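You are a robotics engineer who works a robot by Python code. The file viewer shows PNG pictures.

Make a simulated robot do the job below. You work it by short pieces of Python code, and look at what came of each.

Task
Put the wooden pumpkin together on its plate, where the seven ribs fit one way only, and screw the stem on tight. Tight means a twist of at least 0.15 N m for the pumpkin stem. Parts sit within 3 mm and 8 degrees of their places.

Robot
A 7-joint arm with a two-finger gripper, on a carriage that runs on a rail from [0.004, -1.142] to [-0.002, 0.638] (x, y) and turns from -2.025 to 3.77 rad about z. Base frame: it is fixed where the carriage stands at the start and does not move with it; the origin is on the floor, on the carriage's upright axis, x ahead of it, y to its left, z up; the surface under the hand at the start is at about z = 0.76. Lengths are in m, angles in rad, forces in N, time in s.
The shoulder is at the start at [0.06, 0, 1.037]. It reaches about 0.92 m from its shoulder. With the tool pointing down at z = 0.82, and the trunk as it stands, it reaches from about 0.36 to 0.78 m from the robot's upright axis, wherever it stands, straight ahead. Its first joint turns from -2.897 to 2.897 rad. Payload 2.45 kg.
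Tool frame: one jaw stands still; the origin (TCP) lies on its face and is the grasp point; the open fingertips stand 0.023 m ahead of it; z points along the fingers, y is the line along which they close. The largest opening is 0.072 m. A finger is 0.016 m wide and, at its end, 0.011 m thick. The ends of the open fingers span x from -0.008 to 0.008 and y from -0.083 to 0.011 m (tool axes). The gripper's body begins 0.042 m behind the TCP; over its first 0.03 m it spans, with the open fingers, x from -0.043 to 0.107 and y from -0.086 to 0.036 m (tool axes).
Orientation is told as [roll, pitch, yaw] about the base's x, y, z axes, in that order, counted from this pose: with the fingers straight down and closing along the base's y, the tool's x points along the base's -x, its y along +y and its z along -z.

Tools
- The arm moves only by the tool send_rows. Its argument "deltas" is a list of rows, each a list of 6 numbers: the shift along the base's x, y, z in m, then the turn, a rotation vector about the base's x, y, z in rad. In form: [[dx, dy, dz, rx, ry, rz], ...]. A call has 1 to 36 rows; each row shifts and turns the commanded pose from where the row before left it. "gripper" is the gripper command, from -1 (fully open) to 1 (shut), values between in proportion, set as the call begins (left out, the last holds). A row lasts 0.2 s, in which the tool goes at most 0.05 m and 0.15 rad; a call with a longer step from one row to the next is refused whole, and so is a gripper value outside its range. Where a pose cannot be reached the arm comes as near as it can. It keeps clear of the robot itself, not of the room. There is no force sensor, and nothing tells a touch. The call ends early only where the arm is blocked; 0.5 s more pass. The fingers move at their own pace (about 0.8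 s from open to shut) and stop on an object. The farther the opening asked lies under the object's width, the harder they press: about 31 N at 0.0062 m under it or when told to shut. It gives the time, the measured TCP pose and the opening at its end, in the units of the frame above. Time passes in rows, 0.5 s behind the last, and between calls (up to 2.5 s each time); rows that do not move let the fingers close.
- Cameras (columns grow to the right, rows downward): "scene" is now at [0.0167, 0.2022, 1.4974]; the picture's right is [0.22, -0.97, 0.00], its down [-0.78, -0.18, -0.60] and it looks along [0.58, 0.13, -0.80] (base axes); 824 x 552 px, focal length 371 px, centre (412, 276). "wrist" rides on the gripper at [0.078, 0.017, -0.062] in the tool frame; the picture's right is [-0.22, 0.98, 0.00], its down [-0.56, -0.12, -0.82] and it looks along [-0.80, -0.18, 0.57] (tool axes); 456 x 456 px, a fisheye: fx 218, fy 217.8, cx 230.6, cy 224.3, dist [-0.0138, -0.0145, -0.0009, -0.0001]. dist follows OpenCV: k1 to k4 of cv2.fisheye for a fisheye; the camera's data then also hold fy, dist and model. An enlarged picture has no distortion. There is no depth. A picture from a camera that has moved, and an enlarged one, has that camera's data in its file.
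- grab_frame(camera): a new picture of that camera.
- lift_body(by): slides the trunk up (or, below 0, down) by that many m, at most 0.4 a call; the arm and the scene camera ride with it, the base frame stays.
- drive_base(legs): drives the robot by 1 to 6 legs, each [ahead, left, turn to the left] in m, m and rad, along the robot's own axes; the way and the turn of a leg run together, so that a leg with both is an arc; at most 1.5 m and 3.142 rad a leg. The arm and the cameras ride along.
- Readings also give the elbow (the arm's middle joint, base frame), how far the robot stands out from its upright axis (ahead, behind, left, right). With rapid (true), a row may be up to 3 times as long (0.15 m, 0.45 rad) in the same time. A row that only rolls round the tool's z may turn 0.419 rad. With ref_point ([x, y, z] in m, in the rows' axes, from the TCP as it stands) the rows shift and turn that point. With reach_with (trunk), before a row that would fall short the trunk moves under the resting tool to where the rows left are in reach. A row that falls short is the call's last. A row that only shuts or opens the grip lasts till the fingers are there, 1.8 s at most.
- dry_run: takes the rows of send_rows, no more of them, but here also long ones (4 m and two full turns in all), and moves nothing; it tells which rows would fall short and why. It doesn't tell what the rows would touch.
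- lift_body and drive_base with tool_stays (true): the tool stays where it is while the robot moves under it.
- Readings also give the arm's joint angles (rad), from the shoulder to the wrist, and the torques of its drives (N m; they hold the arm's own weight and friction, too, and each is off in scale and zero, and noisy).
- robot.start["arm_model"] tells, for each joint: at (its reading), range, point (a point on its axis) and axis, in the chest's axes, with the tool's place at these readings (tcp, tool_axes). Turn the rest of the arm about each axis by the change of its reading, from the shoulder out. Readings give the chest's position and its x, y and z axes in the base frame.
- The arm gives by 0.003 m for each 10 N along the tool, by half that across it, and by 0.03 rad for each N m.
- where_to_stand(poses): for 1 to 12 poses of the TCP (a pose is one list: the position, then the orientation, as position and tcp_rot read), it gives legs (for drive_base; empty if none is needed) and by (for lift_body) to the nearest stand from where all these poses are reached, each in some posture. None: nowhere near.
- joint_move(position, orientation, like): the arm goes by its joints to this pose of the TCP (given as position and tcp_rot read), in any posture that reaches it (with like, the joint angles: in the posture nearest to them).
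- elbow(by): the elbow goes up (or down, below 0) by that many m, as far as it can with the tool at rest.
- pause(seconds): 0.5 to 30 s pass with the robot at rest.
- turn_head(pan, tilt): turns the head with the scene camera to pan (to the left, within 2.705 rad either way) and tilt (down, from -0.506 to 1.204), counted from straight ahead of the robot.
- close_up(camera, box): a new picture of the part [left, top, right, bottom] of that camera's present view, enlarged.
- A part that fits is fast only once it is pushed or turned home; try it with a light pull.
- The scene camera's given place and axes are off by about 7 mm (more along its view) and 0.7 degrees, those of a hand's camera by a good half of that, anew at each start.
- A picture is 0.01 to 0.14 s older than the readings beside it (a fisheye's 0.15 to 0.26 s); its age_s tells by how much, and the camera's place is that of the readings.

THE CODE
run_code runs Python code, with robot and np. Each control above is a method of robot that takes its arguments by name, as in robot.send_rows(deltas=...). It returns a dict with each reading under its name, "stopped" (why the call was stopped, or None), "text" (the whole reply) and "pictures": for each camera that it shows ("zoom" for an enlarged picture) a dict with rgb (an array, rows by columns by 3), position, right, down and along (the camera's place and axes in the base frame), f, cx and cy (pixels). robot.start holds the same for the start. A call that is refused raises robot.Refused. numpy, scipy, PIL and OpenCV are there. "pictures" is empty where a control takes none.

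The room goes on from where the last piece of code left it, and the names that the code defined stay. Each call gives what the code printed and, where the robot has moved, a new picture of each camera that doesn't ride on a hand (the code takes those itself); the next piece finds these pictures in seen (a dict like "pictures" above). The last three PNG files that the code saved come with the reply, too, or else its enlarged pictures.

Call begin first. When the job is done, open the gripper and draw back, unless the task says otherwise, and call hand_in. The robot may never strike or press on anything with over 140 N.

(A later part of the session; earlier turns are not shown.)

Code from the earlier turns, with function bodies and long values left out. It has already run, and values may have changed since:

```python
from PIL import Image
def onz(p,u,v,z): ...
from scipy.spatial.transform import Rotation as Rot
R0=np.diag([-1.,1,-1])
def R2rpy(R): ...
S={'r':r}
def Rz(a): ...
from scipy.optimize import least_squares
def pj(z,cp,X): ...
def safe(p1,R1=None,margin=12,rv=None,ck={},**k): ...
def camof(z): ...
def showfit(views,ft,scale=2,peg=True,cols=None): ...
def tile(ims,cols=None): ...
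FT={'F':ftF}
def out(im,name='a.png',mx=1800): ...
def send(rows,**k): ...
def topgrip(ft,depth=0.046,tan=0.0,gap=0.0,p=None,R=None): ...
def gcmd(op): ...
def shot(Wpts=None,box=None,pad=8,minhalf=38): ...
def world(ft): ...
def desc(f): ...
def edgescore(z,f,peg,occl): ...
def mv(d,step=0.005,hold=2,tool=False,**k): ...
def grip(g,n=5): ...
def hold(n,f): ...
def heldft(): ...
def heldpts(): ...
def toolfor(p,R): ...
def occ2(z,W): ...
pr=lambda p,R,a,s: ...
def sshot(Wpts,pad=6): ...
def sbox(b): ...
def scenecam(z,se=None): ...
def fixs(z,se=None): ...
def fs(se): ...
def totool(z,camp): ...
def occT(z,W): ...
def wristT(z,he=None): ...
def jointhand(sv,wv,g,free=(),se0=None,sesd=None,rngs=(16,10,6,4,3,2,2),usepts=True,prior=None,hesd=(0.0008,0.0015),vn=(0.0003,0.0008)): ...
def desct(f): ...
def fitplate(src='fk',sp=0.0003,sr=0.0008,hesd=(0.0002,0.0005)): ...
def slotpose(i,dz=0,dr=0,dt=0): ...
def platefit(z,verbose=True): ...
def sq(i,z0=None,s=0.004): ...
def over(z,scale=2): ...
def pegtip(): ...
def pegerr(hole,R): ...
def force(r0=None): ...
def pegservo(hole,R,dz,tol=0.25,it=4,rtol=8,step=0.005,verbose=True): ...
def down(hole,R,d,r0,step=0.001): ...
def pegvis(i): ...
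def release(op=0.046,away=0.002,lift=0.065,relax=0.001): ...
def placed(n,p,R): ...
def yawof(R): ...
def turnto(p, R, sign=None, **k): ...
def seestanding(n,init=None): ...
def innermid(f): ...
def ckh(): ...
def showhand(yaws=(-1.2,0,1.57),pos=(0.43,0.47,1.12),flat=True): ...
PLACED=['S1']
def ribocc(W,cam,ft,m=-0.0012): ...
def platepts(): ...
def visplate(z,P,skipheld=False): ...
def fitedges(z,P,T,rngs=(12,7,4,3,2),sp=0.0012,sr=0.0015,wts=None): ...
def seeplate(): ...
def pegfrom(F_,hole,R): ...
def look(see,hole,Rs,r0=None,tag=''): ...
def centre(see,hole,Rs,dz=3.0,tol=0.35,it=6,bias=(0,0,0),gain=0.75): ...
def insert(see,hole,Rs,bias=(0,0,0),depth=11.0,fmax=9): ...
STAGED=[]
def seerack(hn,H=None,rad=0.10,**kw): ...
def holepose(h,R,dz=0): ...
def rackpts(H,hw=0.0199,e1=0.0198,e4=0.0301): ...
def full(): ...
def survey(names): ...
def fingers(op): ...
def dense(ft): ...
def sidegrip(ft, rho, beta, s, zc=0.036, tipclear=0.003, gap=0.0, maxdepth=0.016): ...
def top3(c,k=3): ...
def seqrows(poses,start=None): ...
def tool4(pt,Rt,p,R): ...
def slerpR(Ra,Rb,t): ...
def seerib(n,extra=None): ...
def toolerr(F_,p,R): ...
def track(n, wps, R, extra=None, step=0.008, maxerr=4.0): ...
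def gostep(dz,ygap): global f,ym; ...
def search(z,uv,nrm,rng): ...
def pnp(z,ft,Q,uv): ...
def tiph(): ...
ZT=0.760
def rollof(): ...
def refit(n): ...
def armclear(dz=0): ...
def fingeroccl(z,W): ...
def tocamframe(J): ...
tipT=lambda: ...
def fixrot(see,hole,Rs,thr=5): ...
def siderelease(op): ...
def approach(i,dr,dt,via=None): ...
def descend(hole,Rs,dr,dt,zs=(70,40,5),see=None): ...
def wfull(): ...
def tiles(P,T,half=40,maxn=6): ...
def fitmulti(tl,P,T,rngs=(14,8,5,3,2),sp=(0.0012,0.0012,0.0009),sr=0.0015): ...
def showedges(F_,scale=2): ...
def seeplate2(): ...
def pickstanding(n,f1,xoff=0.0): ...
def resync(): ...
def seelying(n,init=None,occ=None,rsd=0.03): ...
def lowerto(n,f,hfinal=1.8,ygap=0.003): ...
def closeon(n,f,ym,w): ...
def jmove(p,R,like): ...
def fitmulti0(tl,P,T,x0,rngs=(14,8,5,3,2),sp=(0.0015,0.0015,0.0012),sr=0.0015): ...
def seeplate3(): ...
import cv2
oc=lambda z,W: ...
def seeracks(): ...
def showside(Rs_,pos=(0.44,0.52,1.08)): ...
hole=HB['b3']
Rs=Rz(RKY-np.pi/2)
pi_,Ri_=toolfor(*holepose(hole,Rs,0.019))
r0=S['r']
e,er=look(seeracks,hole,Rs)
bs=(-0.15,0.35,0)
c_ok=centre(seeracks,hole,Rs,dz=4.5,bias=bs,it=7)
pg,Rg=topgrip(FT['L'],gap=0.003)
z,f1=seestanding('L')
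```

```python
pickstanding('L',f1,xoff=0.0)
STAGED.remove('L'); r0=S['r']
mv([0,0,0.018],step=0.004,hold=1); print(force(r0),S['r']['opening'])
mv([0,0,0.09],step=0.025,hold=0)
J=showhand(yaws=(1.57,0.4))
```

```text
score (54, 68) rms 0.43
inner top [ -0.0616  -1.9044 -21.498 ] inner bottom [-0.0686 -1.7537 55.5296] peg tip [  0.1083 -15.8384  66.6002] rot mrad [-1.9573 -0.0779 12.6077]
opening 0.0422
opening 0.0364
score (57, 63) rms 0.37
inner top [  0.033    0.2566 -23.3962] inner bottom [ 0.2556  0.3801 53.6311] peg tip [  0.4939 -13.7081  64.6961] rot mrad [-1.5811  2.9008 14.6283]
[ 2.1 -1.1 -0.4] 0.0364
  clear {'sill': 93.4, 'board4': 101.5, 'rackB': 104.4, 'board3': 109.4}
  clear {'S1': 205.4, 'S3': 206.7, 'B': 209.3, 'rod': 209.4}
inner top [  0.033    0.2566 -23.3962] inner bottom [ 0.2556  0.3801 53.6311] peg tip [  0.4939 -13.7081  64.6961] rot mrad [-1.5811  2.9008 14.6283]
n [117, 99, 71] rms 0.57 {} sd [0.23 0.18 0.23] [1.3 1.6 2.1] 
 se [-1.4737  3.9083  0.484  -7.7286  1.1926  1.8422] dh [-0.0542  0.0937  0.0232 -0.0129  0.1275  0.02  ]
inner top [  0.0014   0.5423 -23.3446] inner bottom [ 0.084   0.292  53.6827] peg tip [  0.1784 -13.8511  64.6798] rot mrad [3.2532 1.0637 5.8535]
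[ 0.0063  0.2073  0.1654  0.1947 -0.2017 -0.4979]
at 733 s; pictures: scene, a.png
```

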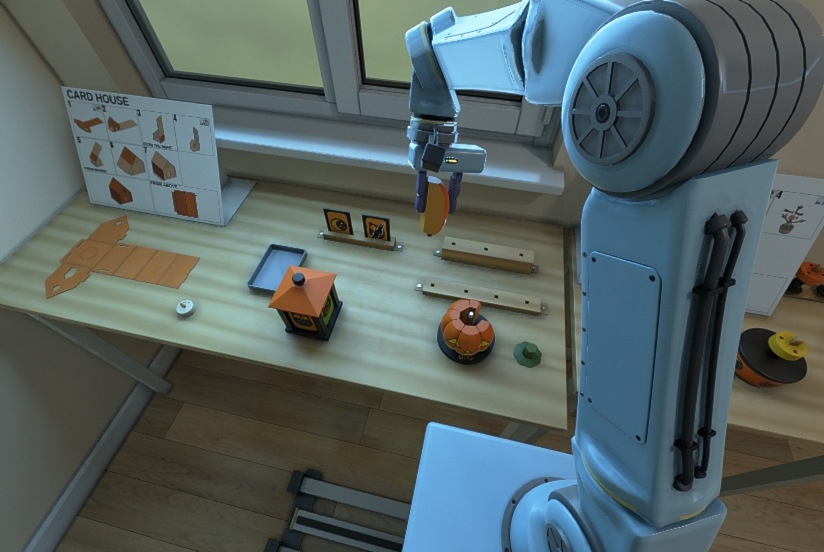

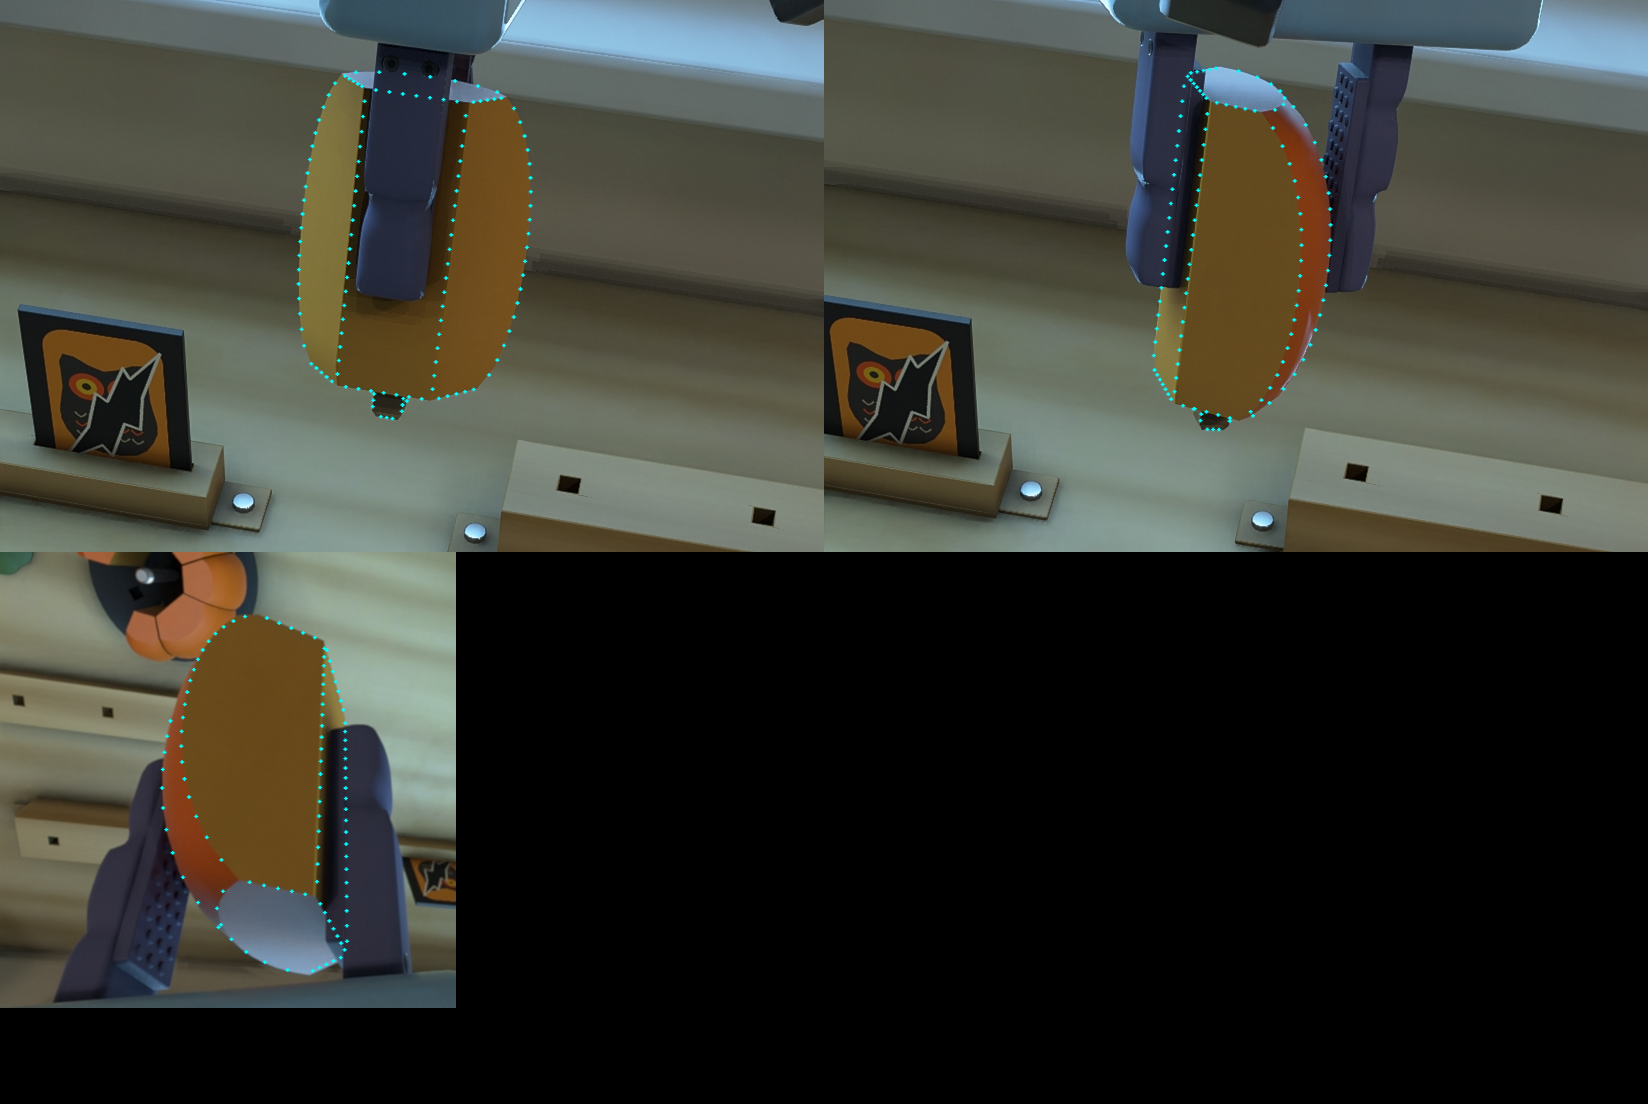

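```python
S['x3']=np.zeros(6)
hole,Rs=approach(2,5,0)
e,er=look(seeplate3,hole,Rs); print(S['F']['x']*1000,S['F']['sd']*1000)
```

```text
clear {'rod': 45.5, 'F': 49.5, 'Rr': 51.8, 'S3': 58.6}
t 734.9 p [0.411, 0.3438, 0.9658] rpy [0.005, 0.002, 0.535] op 0.0364 q [-0.358, 0.363, 0.052, 2.225, -0.19, 0.644, -0.276] stop None
  err mm,rad [ 1.2286  0.3516 -1.5227] [-0.0001  0.0035 -0.0005]
elbow [0.2472 0.267  1.3923] wrist [0.41   0.3435 1.12  ] {'rod': 89.2, 'F': 101.6, 'Rr': 102.1}
r peg r,t,z [ 4.11  0.35 97.33] rot [ 1.2  3.7 -0.1] good 68/68 F None dz 0.1
 peg r,t,z [ 4.11  0.36 97.31] rot [ 1.2  3.7 -0.1] good 68/68 F None dz 0.1
 peg r,t,z [ 4.13  0.35 97.25] rot [ 1.2  3.9 -0.1] good 77/99 F None dz 0.1
[ 0.7226  0.0069  0.2739  0.0465 -0.1867 -0.0145] [0.2486 0.2557 0.3812 1.4728 1.4599 1.4996]
at 736 s; pictures: scene, b.png
```

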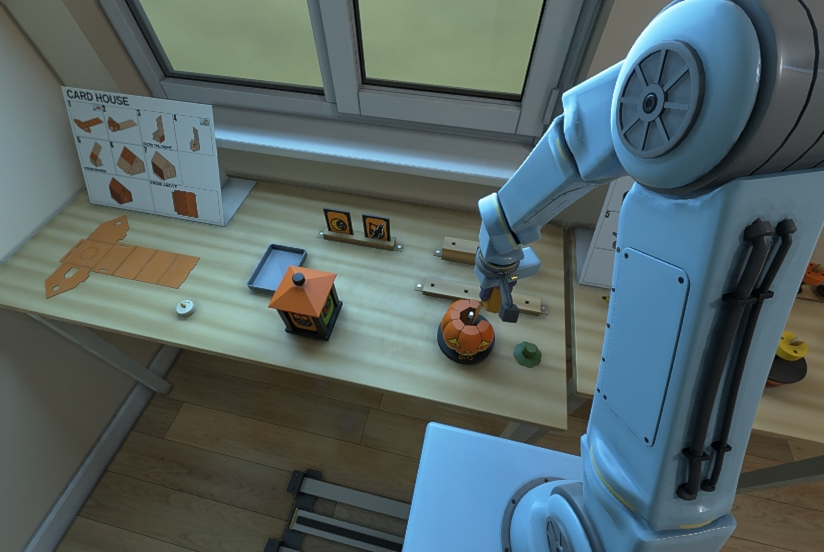

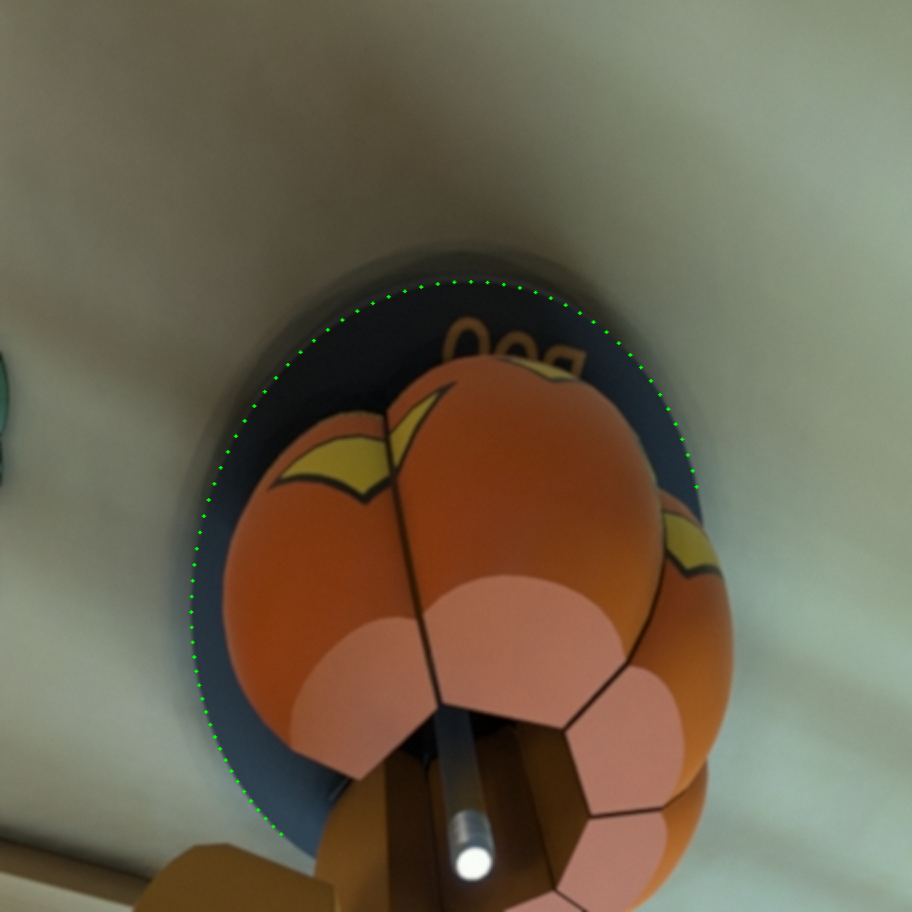

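```python
descend(hole,Rs,5,0,zs=(72,50,28,5.5),see=seeplate3); print(S['F']['x']*1000,S['F']['sd']*1000)
```

```text
d peg r,t,z [ 4.13  0.35 97.22] rot [ 1.2  4.  -0.1] good 76/99 F None dz 0.1
d peg r,t,z [ 4.    0.51 96.9 ] rot [2.9 1.7 1.8] good 78/100 F None dz 0.4
d peg r,t,z [ 4.58 -0.66 96.77] rot [2.6 1.9 1.8] good 76/100 F None dz 0.4
d peg r,t,z [ 4.52 -3.   72.33] rot [1.5 2.1 1.5] good 69/92 F None dz 0.4
d peg r,t,z [ 4.64 -1.9  71.86] rot [1.2 3.6 1.2] good 67/91 F None dz 0.0
d peg r,t,z [ 5.33  0.28 72.69] rot [1.7 2.6 0.5] good 70/93 F None dz 1.1
d peg r,t,z [ 5.2   1.35 49.83] rot [1.7 3.4 0.4] good 66/88 F None dz 0.3
d peg r,t,z [ 5.58  0.08 49.06] rot [2.  2.  2.5] good 66/89 F None dz 0.1
d peg r,t,z [ 4.19  1.12 31.57] rot [1.9 4.  3.5] good 63/83 F None dz 0.8
d peg r,t,z [ 5.35  0.81 28.92] rot [2.4 2.2 1.6] good 64/85 F None dz 1.2
d peg r,t,z [ 5.43 -0.15 28.95] rot [2.4 2.3 1.5] good 65/85 F None dz 1.2
d peg r,t,z [ 4.85 -0.77  6.34] rot [1.7 3.6 0.4] good 55/78 F None dz 0.4
[ 0.6262  0.9642  1.0605  0.029   0.131  -0.0246] [0.1218 0.1238 0.3314 1.4745 1.4683 1.4996]
at 744 s; pictures: scene, b.png
```

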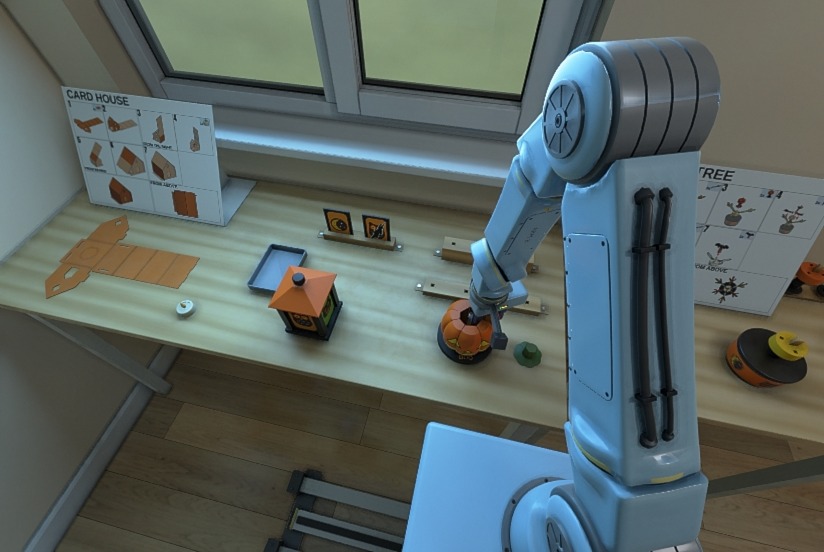

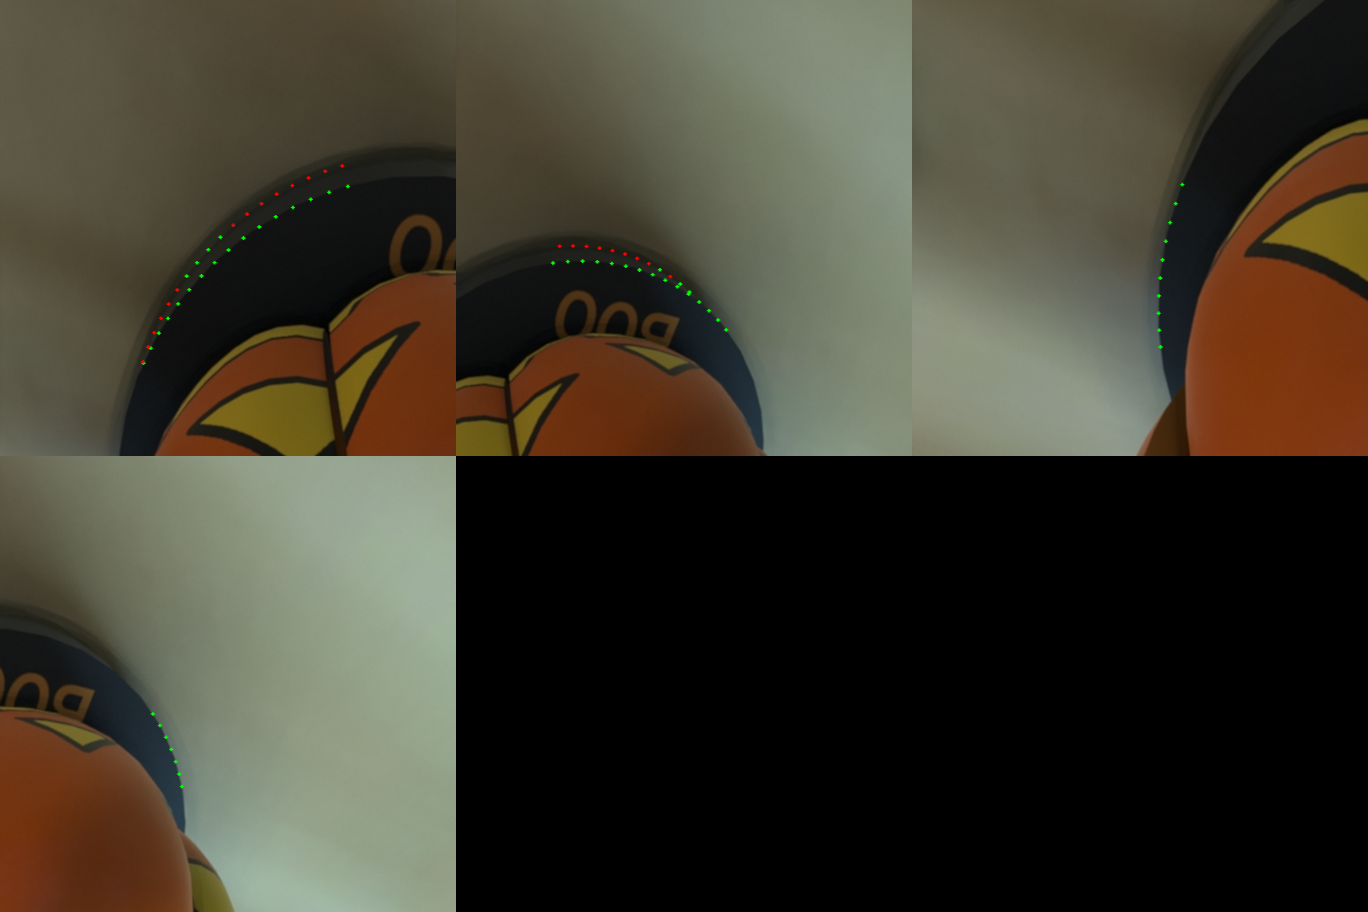

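```python
r1=S['r']
mv(Rs@[-0.003,0.0006,-0.0015],step=0.002,hold=1)
c_ok=centre(seeplate3,hole,Rs,dz=3.5,it=8,gain=0.65); print(c_ok,force(r1))
if c_ok:
    ok=insert(seeplate3,hole,Rs,fmax=6); print(ok)
z=shot(np.vstack([world(heldft()),world(FT['Rr']),world(FT['S2'])])); out(np.array(Image.fromarray(z['rgb']).resize((912,912))))
```

```text
c peg r,t,z [ 2.93 -0.44  4.12] rot [ 1.1  3.6 -0.1] good 57/81 F None dz 0.5
c peg r,t,z [0.6  0.4  3.83] rot [ 1.9  3.  -1.1] good 59/81 F None dz 1.1
c peg r,t,z [-0.68 -0.16  3.71] rot [ 2.   3.4 -0.6] good 57/80 F None dz 1.1
c peg r,t,z [-0.28 -0.25  3.41] rot [1.8 3.3 0.4] good 57/81 F None dz 1.2
True [-0.1 -0.9 -0.1]
i peg r,t,z [-0.28 -0.25  3.41] rot [1.8 3.4 0.4] good 58/81 F None dz 1.2
i peg r,t,z [-0.26 -0.12  2.15] rot [1.3 2.1 2.3] good 59/81 F [0. 0. 0.] dz 0.8
i peg r,t,z [ 0.63 -0.62 -0.08] rot [1.1 2.8 0.8] good 57/80 F [0.3 0.2 1.3] dz 1.0
i peg r,t,z [ 0.13  0.29 -1.62] rot [ 0.3 -2.   0.4] good 53/76 F [-2.9  0.5  0. ] dz 1.7
i peg r,t,z [ 0.34  0.44 -3.78] rot [-2.5  0.8  0. ] good 57/80 F [-0.5  2.2  0. ] dz 0.6
i peg r,t,z [ 0.36  0.49 -7.43] rot [-0.2 -1.6  1.8] good 57/79 F [-2.5  1.5  0.1] dz 0.2
i peg r,t,z [  0.36   0.54 -10.12] rot [-0.   1.4  2.9] good 53/76 F [-1.4  0.9  0.4] dz 0.1
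i peg r,t,z [  0.35   0.58 -11.01] rot [-2.9  0.   3. ] good 54/77 F [-0.7  1.4 -0. ] dz 1.6
i peg r,t,z [  0.34   0.49 -11.19] rot [-4.3 -2.3 -0.1] good 56/78 F [-3.   1.5 -3.9] dz 3.0
i peg r,t,z [  0.34   0.47 -11.26] rot [-5.3 -1.   1. ] good 55/77 F [ 0.4  0.8 -7.9] dz 4.0
seated 3.1
True
at 755 s; pictures: scene, a.png
```

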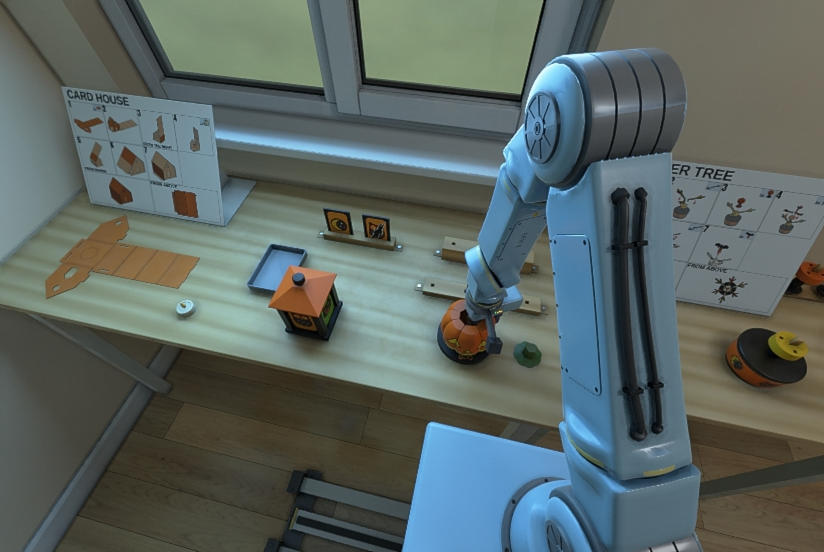

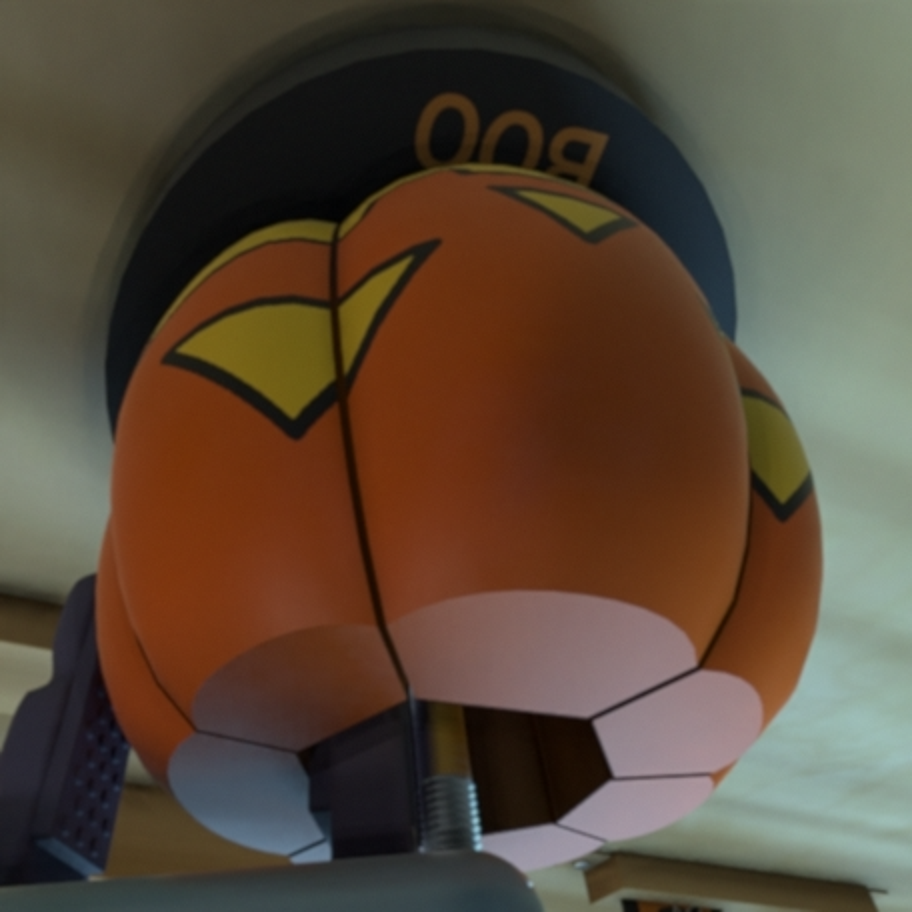

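```python
mv([0,0,0.003],hold=0); send([[0.]*6]*3,gripper=gcmd(0.048)); print('opening',S['r']['opening'])
mv([0,0.0010,0],tool=True,hold=1); r0=S['r']
for k in range(5):
    e,er=look(seeplate3,hole,Rs,r0,tag='out'); tgt=Rs@[-1.2,0.3,0]; d=np.clip((tgt-e)[:2]*0.6,-1,1)/1000
    mv(np.r_[d,0.013],step=0.007,hold=1)
e,er=look(seeplate3,hole,Rs,r0,tag='out')
placed('L',*slotpose(2)); PLACED.append('L'); mv([0,0,0.06],step=0.025,hold=2)
W=np.vstack([world(FT[n]) for n in PLACED]); z=shot(W); out(np.array(Image.fromarray(z['rgb']).resize((912,912))))
```

```text
opening 0.0486
out peg r,t,z [  0.    -0.43 -11.89] rot [ 2.3 -2.9  2.5] good 56/81 F [0. 0. 0.] dz 1.9
out peg r,t,z [-1.12  0.54  0.1 ] rot [ 1.7 -2.4  2.4] good 59/80 F [-1.3  2.9 -1.2] dz 1.3
out peg r,t,z [-1.22  0.15 12.93] rot [ 1.6 -2.6  2. ] good 57/79 F [-0.3  1.  -2.6] dz 1.3
out peg r,t,z [-1.43  0.13 24.35] rot [ 0.8 -2.5 -0. ] good 57/79 F [ 1.4  1.1 -4.2] dz 0.3
out peg r,t,z [-1.53 -0.91 40.51] rot [ 1.4 -2.5  2.8] good 59/82 F [ 2.4  1.6 -7. ] dz 0.8
out peg r,t,z [-1.7  -0.19 53.36] rot [ 1.1 -0.4  0.3] good 66/86 F [ 2.8  0.9 -5.9] dz 1.3
at 762 s; pictures: scene, a.png
```

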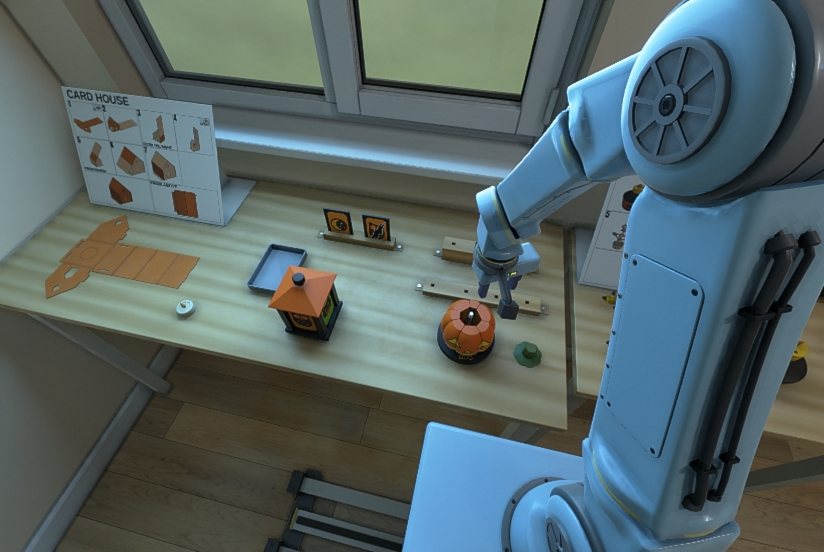

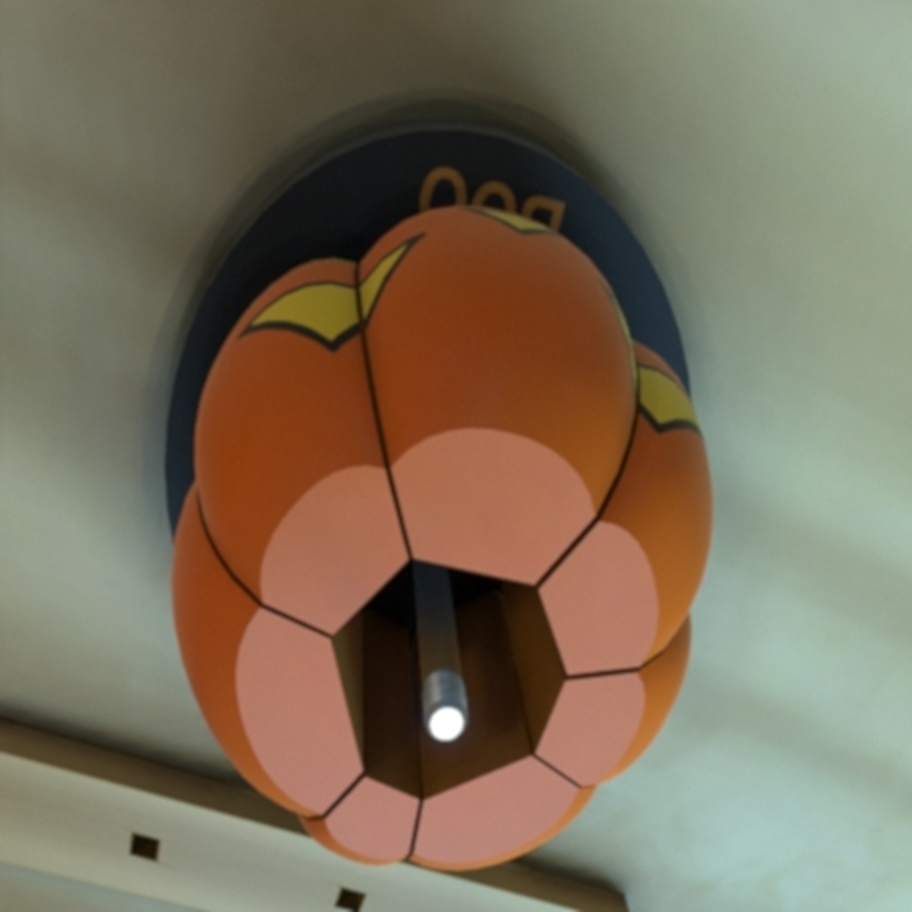

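```python
sc=np.array([0.387,0.23,0.785]); SV=[]
ring_=np.array([sc+[0.036*np.cos(t),0.036*np.sin(t),dz] for t in np.linspace(0,6.28,12) for dz in (-0.025,)]+[sc+[0.015*np.cos(t),0.015*np.sin(t),0.035] for t in np.linspace(0,6.28,8)])
safe([0.42,0.25,0.98],Rz(0)@R0,ck=dict(op=0.072),quiet=True,gripper=-1.0)
for p_,R_ in (([0.40,0.235,0.87],Rz(0)@R0),([0.47,0.20,0.885],Rz(0)@R0),([0.375,0.235,0.895],Rz(1.57)@R0),([0.36,0.225,0.90],Rz(2.6)@R0)):
    if p_[0]<0.39: safe(np.r_[p_[:2],0.93],R_,ck=dict(op=0.072),quiet=True)
    safe(p_,R_,ck=dict(op=0.072),hold=3,quiet=True); SV.append(shot(ring_,pad=4))
out(tile([np.array(Image.fromarray(z['rgb']).resize((900,900))) for z in SV],2))
```

```text
clear {'rod': 67.3, 'L': 79.8, 'Rr': 79.9, 'F': 79.9}
  clear {'tree': 32.4, 'stem': 37.0, 'L': 62.5, 'Rr': 63.8}
NOT MOVING {'tree': 2.0, 'stem': 40.7, 'L': 72.6, 'Rr': 75.5} every row is in reach
Traceback (most recent call last):
  File "code155", line 7, in <module>
    safe(p_,R_,ck=dict(op=0.072),hold=3,quiet=True); SV.append(shot(ring_,pad=4))
    ~~~~^^^^^^^^^^^^^^^^^^^^^^^^^^^^^^^^^^^^^^^^^^^
  File "code17", line 41, in safe
    print('NOT MOVING',c,t); raise RuntimeError('unsafe')
                             ^^^^^^^^^^^^^^^^^^^^^^^^^^^^
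RuntimeError: unsafe
at 765 s; pictures: scene, 1963_zoom.png
```

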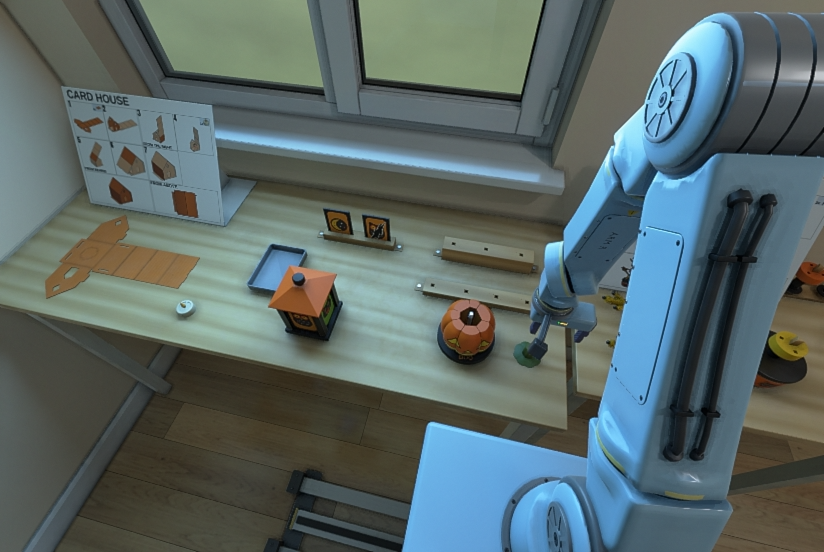

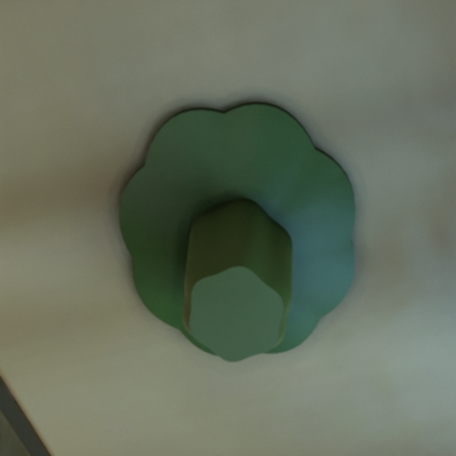

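```python
for p_,R_ in (([0.465,0.235,0.87],Rz(0)@R0),([0.375,0.245,0.895],Rz(1.57)@R0),([0.35,0.225,0.90],Rz(2.6)@R0)):
    if p_[0]<0.39: safe(np.r_[p_[:2],0.93],R_,ck=dict(op=0.072),quiet=True)
    safe(p_,R_,ck=dict(op=0.072),hold=3,quiet=True); SV.append(shot(ring_,pad=4))
out(tile([np.array(Image.fromarray(z['rgb']).resize((900,900),Image.BICUBIC)) for z in SV],2))
print([np.round(z['position'],3) for z in SV])
```

```text
clear {'tree': 30.7, 'stem': 37.0, 'L': 63.9, 'Rr': 66.6}
  clear {'tree': 31.5, 'stem': 52.9, 'L': 59.5, 'Rr': 65.5}
  clear {'L': 59.9, 'Rr': 61.0, 'stem': 62.0, 'S2': 83.2}
  clear {'L': 44.9, 'Rr': 50.3, 'S2': 63.5, 'stem': 64.2}
  clear {'Rr': 25.8, 'L': 26.2, 'S2': 41.8, 'F': 59.6}
[array([0.314, 0.256, 0.936]), array([0.381, 0.255, 0.936]), array([0.353, 0.16 , 0.962]), array([0.411, 0.163, 0.967])]
at 773 s; pictures: scene, a.png
```

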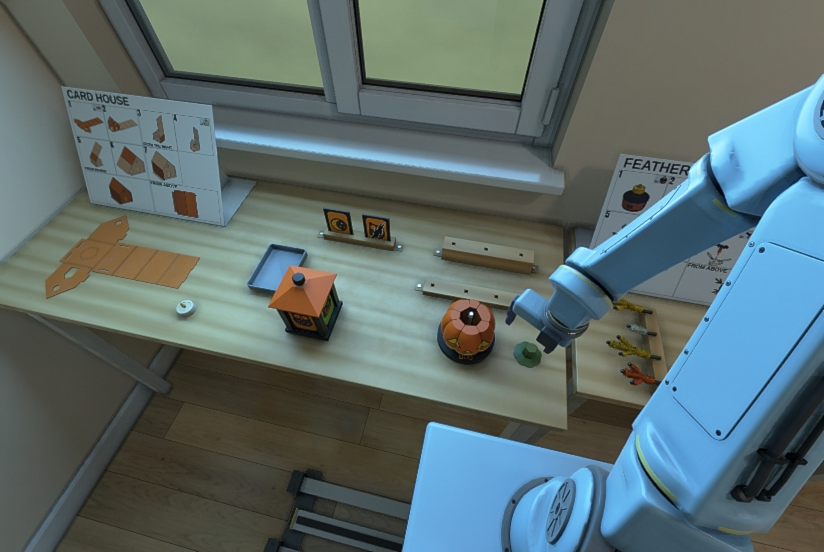

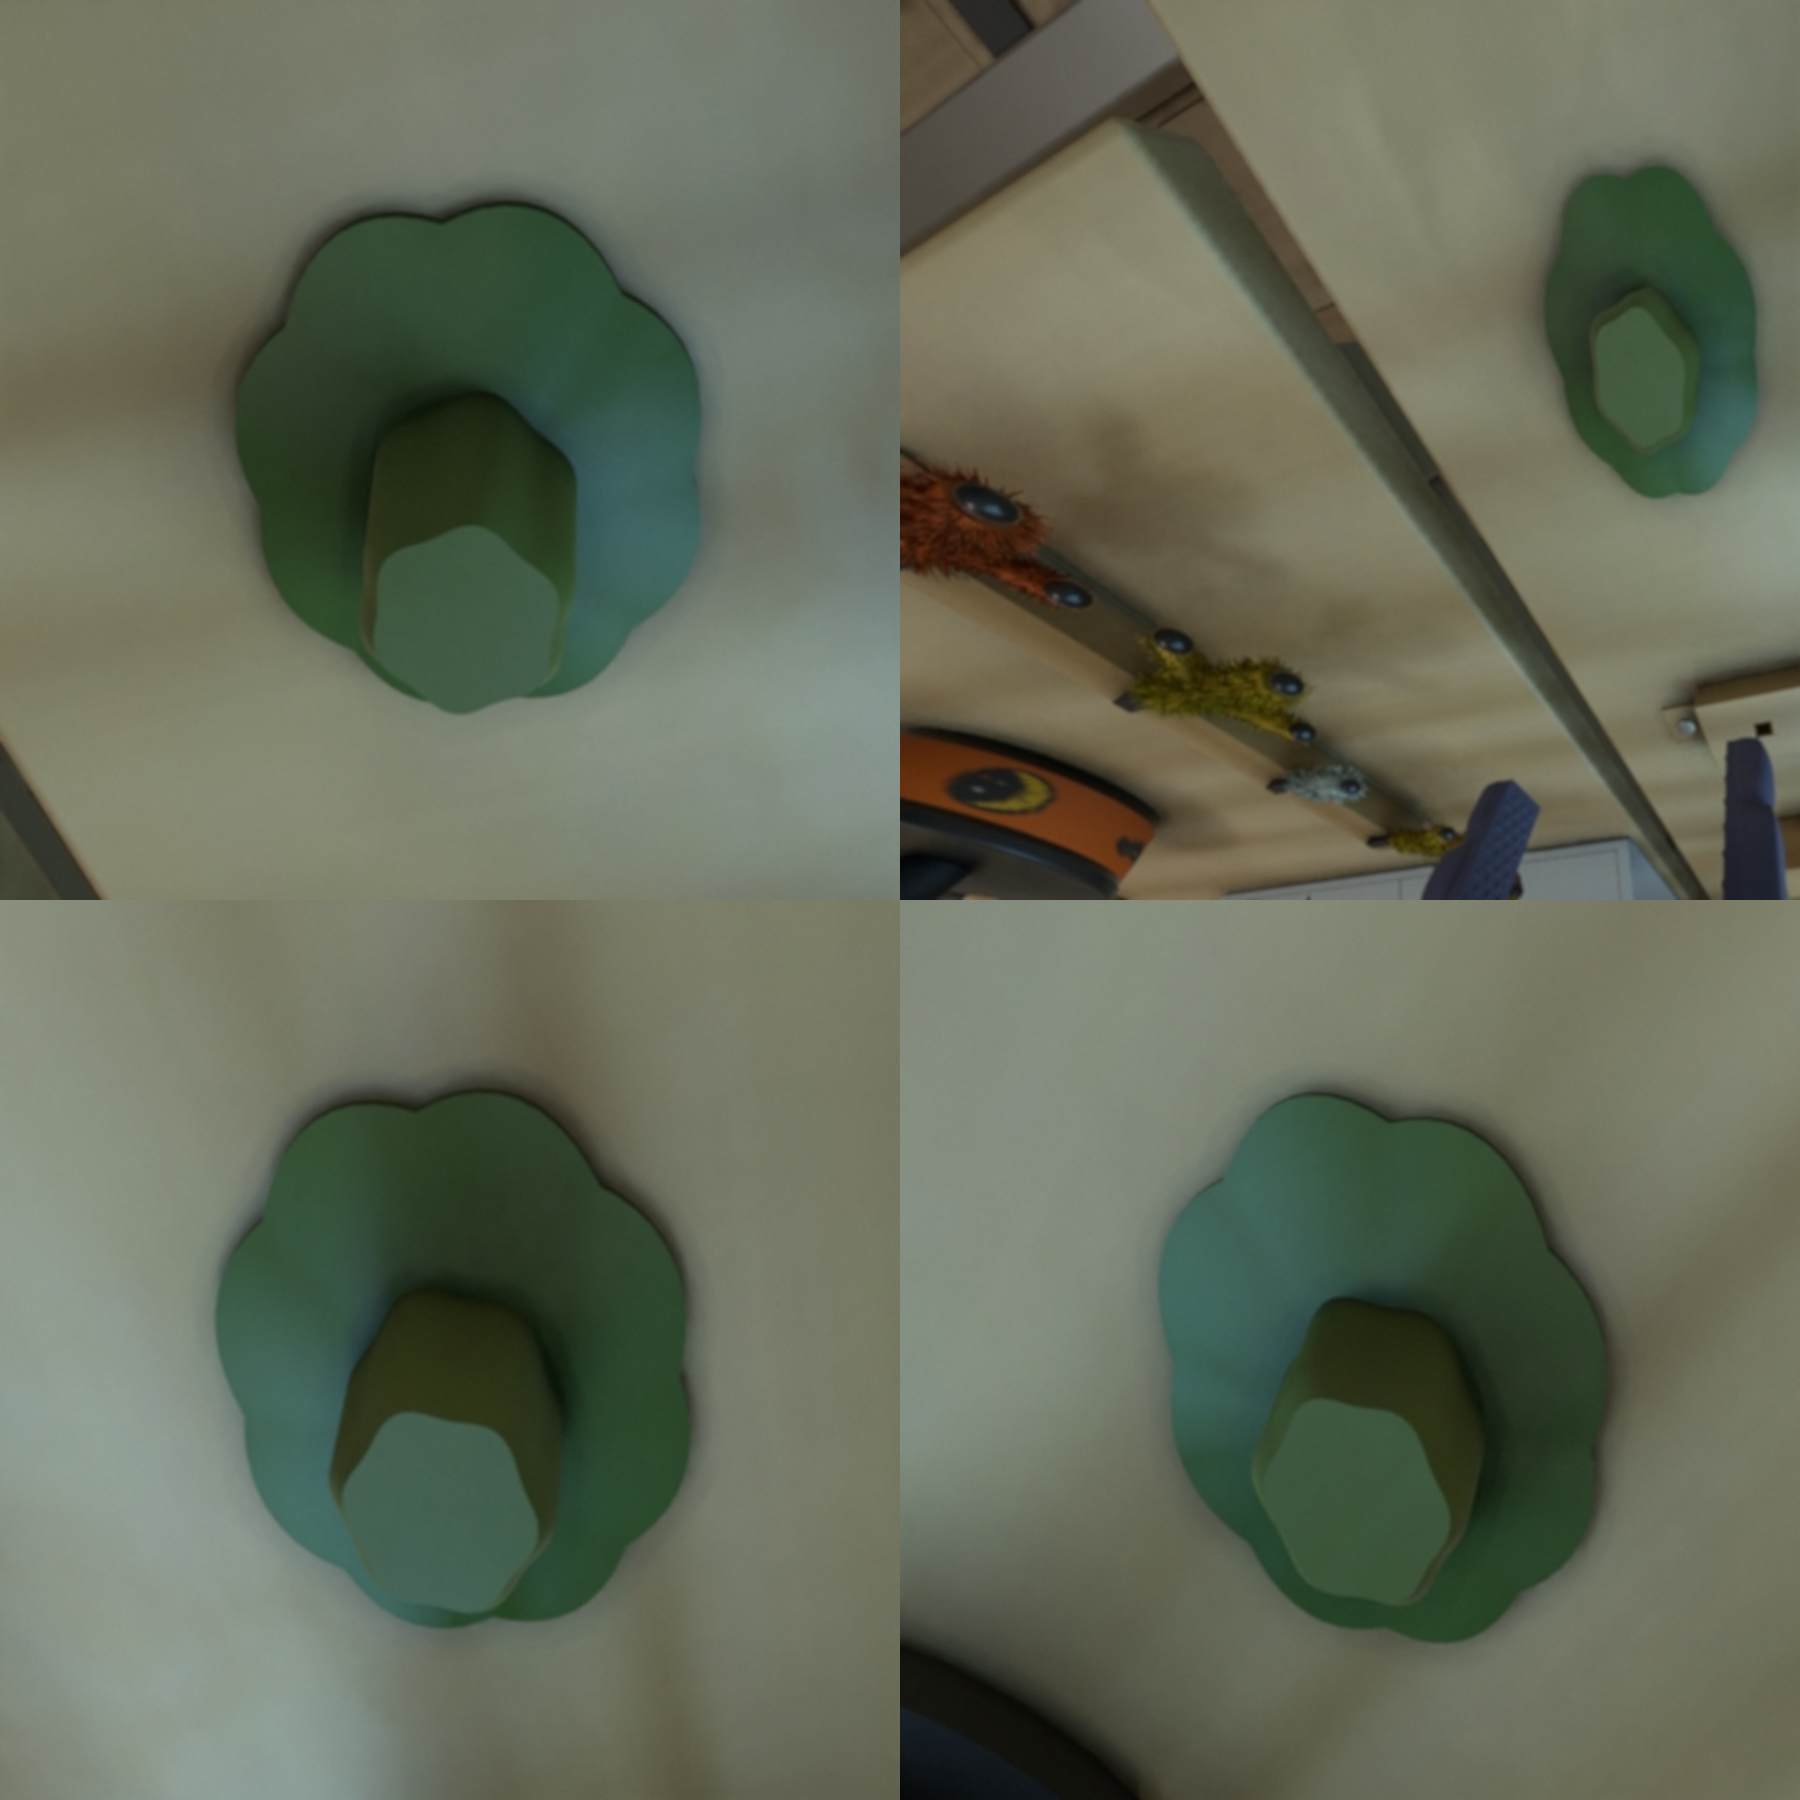

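```python
s9=456/900
def upx(pts,ox=0,oy=0): return [((u-ox+0.5)*s9-0.5,(v-oy+0.5)*s9-0.5) for u,v in pts]
cus={0:upx([(441,222),(621,293),(695,478),(630,630),(522,697),(357,652),(260,510),(286,326)]),2:upx([(416,1111),(600,1185),(683,1375),(625,1547),(494,1616),(345,1570),(244,1415),(264,1218)],0,900),3:upx([(1391,1123),(1549,1250),(1593,1457),(1520,1594),(1386,1627),(1252,1546),(1172,1365),(1223,1181)],900,900)}
cor={0:upx([(470,526),(555,595),(548,670),(460,713),(375,655),(385,562)]),2:upx([(405,1412),(495,1428),(538,1530),(485,1612),(395,1592),(343,1500)],0,900),3:upx([(1317,1398),(1403,1416),(1450,1522),(1403,1603),(1315,1582),(1260,1480)],900,900)}
for nm,dd,zs in (('cusp',cus,(0.760,0.762,0.764)),('top',cor,(0.795,0.80,0.805))):
    for zz in zs:
        print(nm,zz,[ (np.round(np.mean([onz(SV[k],u,v,zz) for u,v in P],0)[:2],4).tolist(), round(float(np.mean(np.linalg.norm(np.array([onz(SV[k],u,v,zz) for u,v in P])-np.mean([onz(SV[k],u,v,zz) for u,v in P],0),axis=1)))*1000,2)) for k,P in dd.items()])
for k in cor:
    P=np.array([onz(SV[k],u,v,0.80) for u,v in cor[k]]); d=P-P.mean(0); print(np.round(np.degrees(np.arctan2(d[:,1],d[:,0]))%60,1))
    P=np.array([onz(SV[k],u,v,0.762) for u,v in cus[k]]); d=P-P.mean(0); print(np.round(np.degrees(np.arctan2(d[:,1],d[:,0]))%45,1))
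```

```text
cusp 0.76 [([0.3893, 0.23], 27.95), ([0.3892, 0.2289], 27.87), ([0.3887, 0.2298], 27.93)]
cusp 0.762 [([0.3884, 0.2303], 27.64), ([0.3888, 0.2283], 27.59), ([0.3889, 0.2291], 27.66)]
cusp 0.764 [([0.3876, 0.2306], 27.32), ([0.3884, 0.2276], 27.32), ([0.3891, 0.2285], 27.39)]
top 0.795 [([0.3873, 0.2302], 10.68), ([0.3883, 0.2278], 10.83), ([0.3893, 0.2284], 10.94)]
top 0.8 [([0.3847, 0.2311], 10.31), ([0.3872, 0.2257], 10.51), ([0.3899, 0.2265], 10.62)]
top 0.805 [([0.3821, 0.232], 9.93), ([0.3862, 0.2237], 10.18), ([0.3906, 0.2246], 10.31)]
[41.8 34.7 46.1 40.7 36.8 38.5]
[37.9 38.3 35.9 35.7 42.7 36.9 36.6 37. ]
[33.7 41.2 38.8 36.5 39.2 38.9]
[36.9 37.  36.9 36.  36.8 37.1 36.7 36.4]
[31.9 38.9 36.  35.1 37.  34.2]
[36.6 37.1 35.3 36.9 36.7 37.3 36.3 37.1]
at 773 s; pictures: none, as the robot has not moved
```

```python
ST=dict(rc=0.0279,rl=0.0024,zf=0.0012,phi=np.radians(36.8-37.5),rt=0.0104,et=0.05,zt=0.032,rb=0.0115,zb=0.008)
def stemcurves(m,n1=96,n2=48):
    t=np.linspace(0,2*np.pi,n1,endpoint=False)+np.pi/n1; u=np.linspace(0,2*np.pi,n2,endpoint=False)
    def fl(t): r=m['rc']+m['rl']*np.abs(np.sin(4*t)); return np.c_[r*np.cos(t+m['phi']),r*np.sin(t+m['phi']),np.full(len(t),m['zf'])]
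    def tp(u,r0,z): r=r0*(1+m['et']*np.cos(6*u)); return np.c_[r*np.cos(u),r*np.sin(u),np.full(len(u),z)]
    P=np.vstack([fl(t),tp(u,m['rt'],m['zt']),tp(u,m['rb'],m['zb'])]); P2=np.vstack([fl(t+1e-3),tp(u+1e-3,m['rt'],m['zt']),tp(u+1e-3,m['rb'],m['zb'])])
    T=P2-P; T/=np.linalg.norm(T,axis=1)[:,None]; return P,T,np.r_[np.zeros(n1),np.ones(n2),np.full(n2,2)]
def stemvis(P,kd,cam,m):
    # hidden by the knob?
    s=np.linspace(0.02,1,120)[None,:,None]; d=cam-P; d=d/np.linalg.norm(d,axis=1)[:,None]*0.07; X=P[:,None]+s*d[:,None]
    r=np.linalg.norm(X[...,:2],axis=2); hid=((r<0.0135)&(X[...,2]>m['zb']-0.002)&(X[...,2]<m['zt']+0.001)).any(1)
    front=((cam-P)[:,:2]*P[:,:2]).sum(1)/np.linalg.norm((cam-P)[:,:2],axis=1)/np.linalg.norm(P[:,:2],axis=1)>0.35
    return np.where(kd==0,~hid,np.where(kd==1,True,front))
def fitstem(views,p,R,m,free=(),rngs=(10,6,4,3,2),vn=0.0008,occl=None,prior=None,usebase=True):
    m=dict(m); E=np.zeros((len(views),3)); p=np.array(p,float)
    for rng in rngs:
        P,T,kd=stemcurves(m); ob=[]
        for z,e in zip(views,E):
            cp,cR=camof(z); cm=(cp+e,cR); vis=stemvis(P,kd,R.T@(cm[0]-p),m); W=P@R.T+p
            if not usebase: vis&=kd!=2
            if occl: vis&=~occl(z,W)
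            uv=pj(z,cm,W); t=pj(z,cm,W+1e-4*T@R.T)-uv; t/=np.linalg.norm(t,axis=1)[:,None]; nr=np.c_[-t[:,1],t[:,0]]
            off,ok=search(z,uv,nr,rng); ok&=vis; ob.append((ok,(uv+off[:,None]*nr)[ok],nr[ok],vis))
        def un(x):
            m2=dict(m)
            for j,k in enumerate(free): m2[k]=m[k]+x[6+j]*(30 if k in('phi','et') else 1)
            return p+x[:3],Rot.from_rotvec(x[3:6]*30).as_matrix()@R,m2,x[6+len(free):].reshape(-1,3)
        def f(x):
            p2,R2,m2,E2=un(x); W=stemcurves(m2)[0]@R2.T+p2; res=[]
            for z,e,(ok,uv,nr,vis) in zip(views,E2,ob):
                cp,cR=camof(z); r_=((pj(z,(cp+e,cR),W[ok])-uv)*nr).sum(1); c_=max(0.8,rng/5); res.append(np.sign(r_)*c_*np.sqrt(np.log1p((r_/c_)**2)))
            res+=[E2.ravel()/vn,x[:6+len(free)]/0.01]
            if prior: res.append(prior(p2,R2))
            return np.concatenate(res)
        s=least_squares(f,np.r_[np.zeros(6+len(free)),E.ravel()],x_scale=1e-3,max_nfev=15); p,R,m,E=un(s.x)
    n=sum(o[0].sum() for o in ob); sd=np.sqrt(np.diag(np.linalg.inv(s.jac.T@s.jac)))
    return dict(p=p,R=R,m=m,E=E,n=int(n),nv=int(sum(o[3].sum() for o in ob)),good=int((np.abs(s.fun[:n])<1).sum()),rms=float(np.sqrt(np.mean(s.fun[:n]**2))),sd=sd[:6]*[1000,1000,1000,30000,30000,30000])
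def showstem(views,F_,size=900):
    ims=[]; P,T,kd=stemcurves(F_['m'])
    for z,e in zip(views,F_['E']):
        cp,cR=camof(z); h,w_=z['rgb'].shape[:2]; sc_=size/w_; im=np.array(Image.fromarray(z['rgb']).resize((size,int(h*sc_)),Image.BICUBIC)); vis=stemvis(P,kd,F_['R'].T@(cp+e-F_['p']),F_['m'])
        for q in (pj(z,(cp+e,cR),(P@F_['R'].T+F_['p'])[vis])+0.5)*sc_: cv2.circle(im,(int(q[0]),int(q[1])),1,(255,60,255),-1)
        ims.append(im)
    return tile(ims,min(2,len(ims)))
V3=[SV[0],SV[2],SV[3],SV[1]]
FS=fitstem(V3,[0.389,0.2295,ZT],Rz(np.radians(37.5)),ST,free=('rc','rl','phi','rt','et','zt','rb','zb'),rngs=(12,8,6,4,3,2,2),prior=lambda p,R:np.r_[R[:2,2]/0.0003,(p[2]-ZT)/0.0002])
print({k:round(v*1000,2) for k,v in FS['m'].items()},FS['p'],np.degrees(np.arctan2(FS['R'][1,0],FS['R'][0,0])),FS['n'],FS['good'],FS['rms'],FS['E']*1000)
out(showstem(V3,FS))
```

```text
{'rc': np.float64(27.62), 'rl': np.float64(2.35), 'zf': 1.2, 'phi': np.float64(-4.1), 'rt': np.float64(10.47), 'et': np.float64(48.88), 'zt': np.float64(33.26), 'rb': np.float64(12.74), 'zb': np.float64(6.02)} [0.3889 0.2293 0.76  ] 37.06789029335247 574 554 0.35086147096345877 [[ 0.2411 -0.3571  0.4431]
 [-0.1784  0.6821 -0.028 ]
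 [-0.1452 -0.1092 -0.1217]
 [ 0.0842 -0.2188  0.1303]]
at 773 s; pictures: a.png
```

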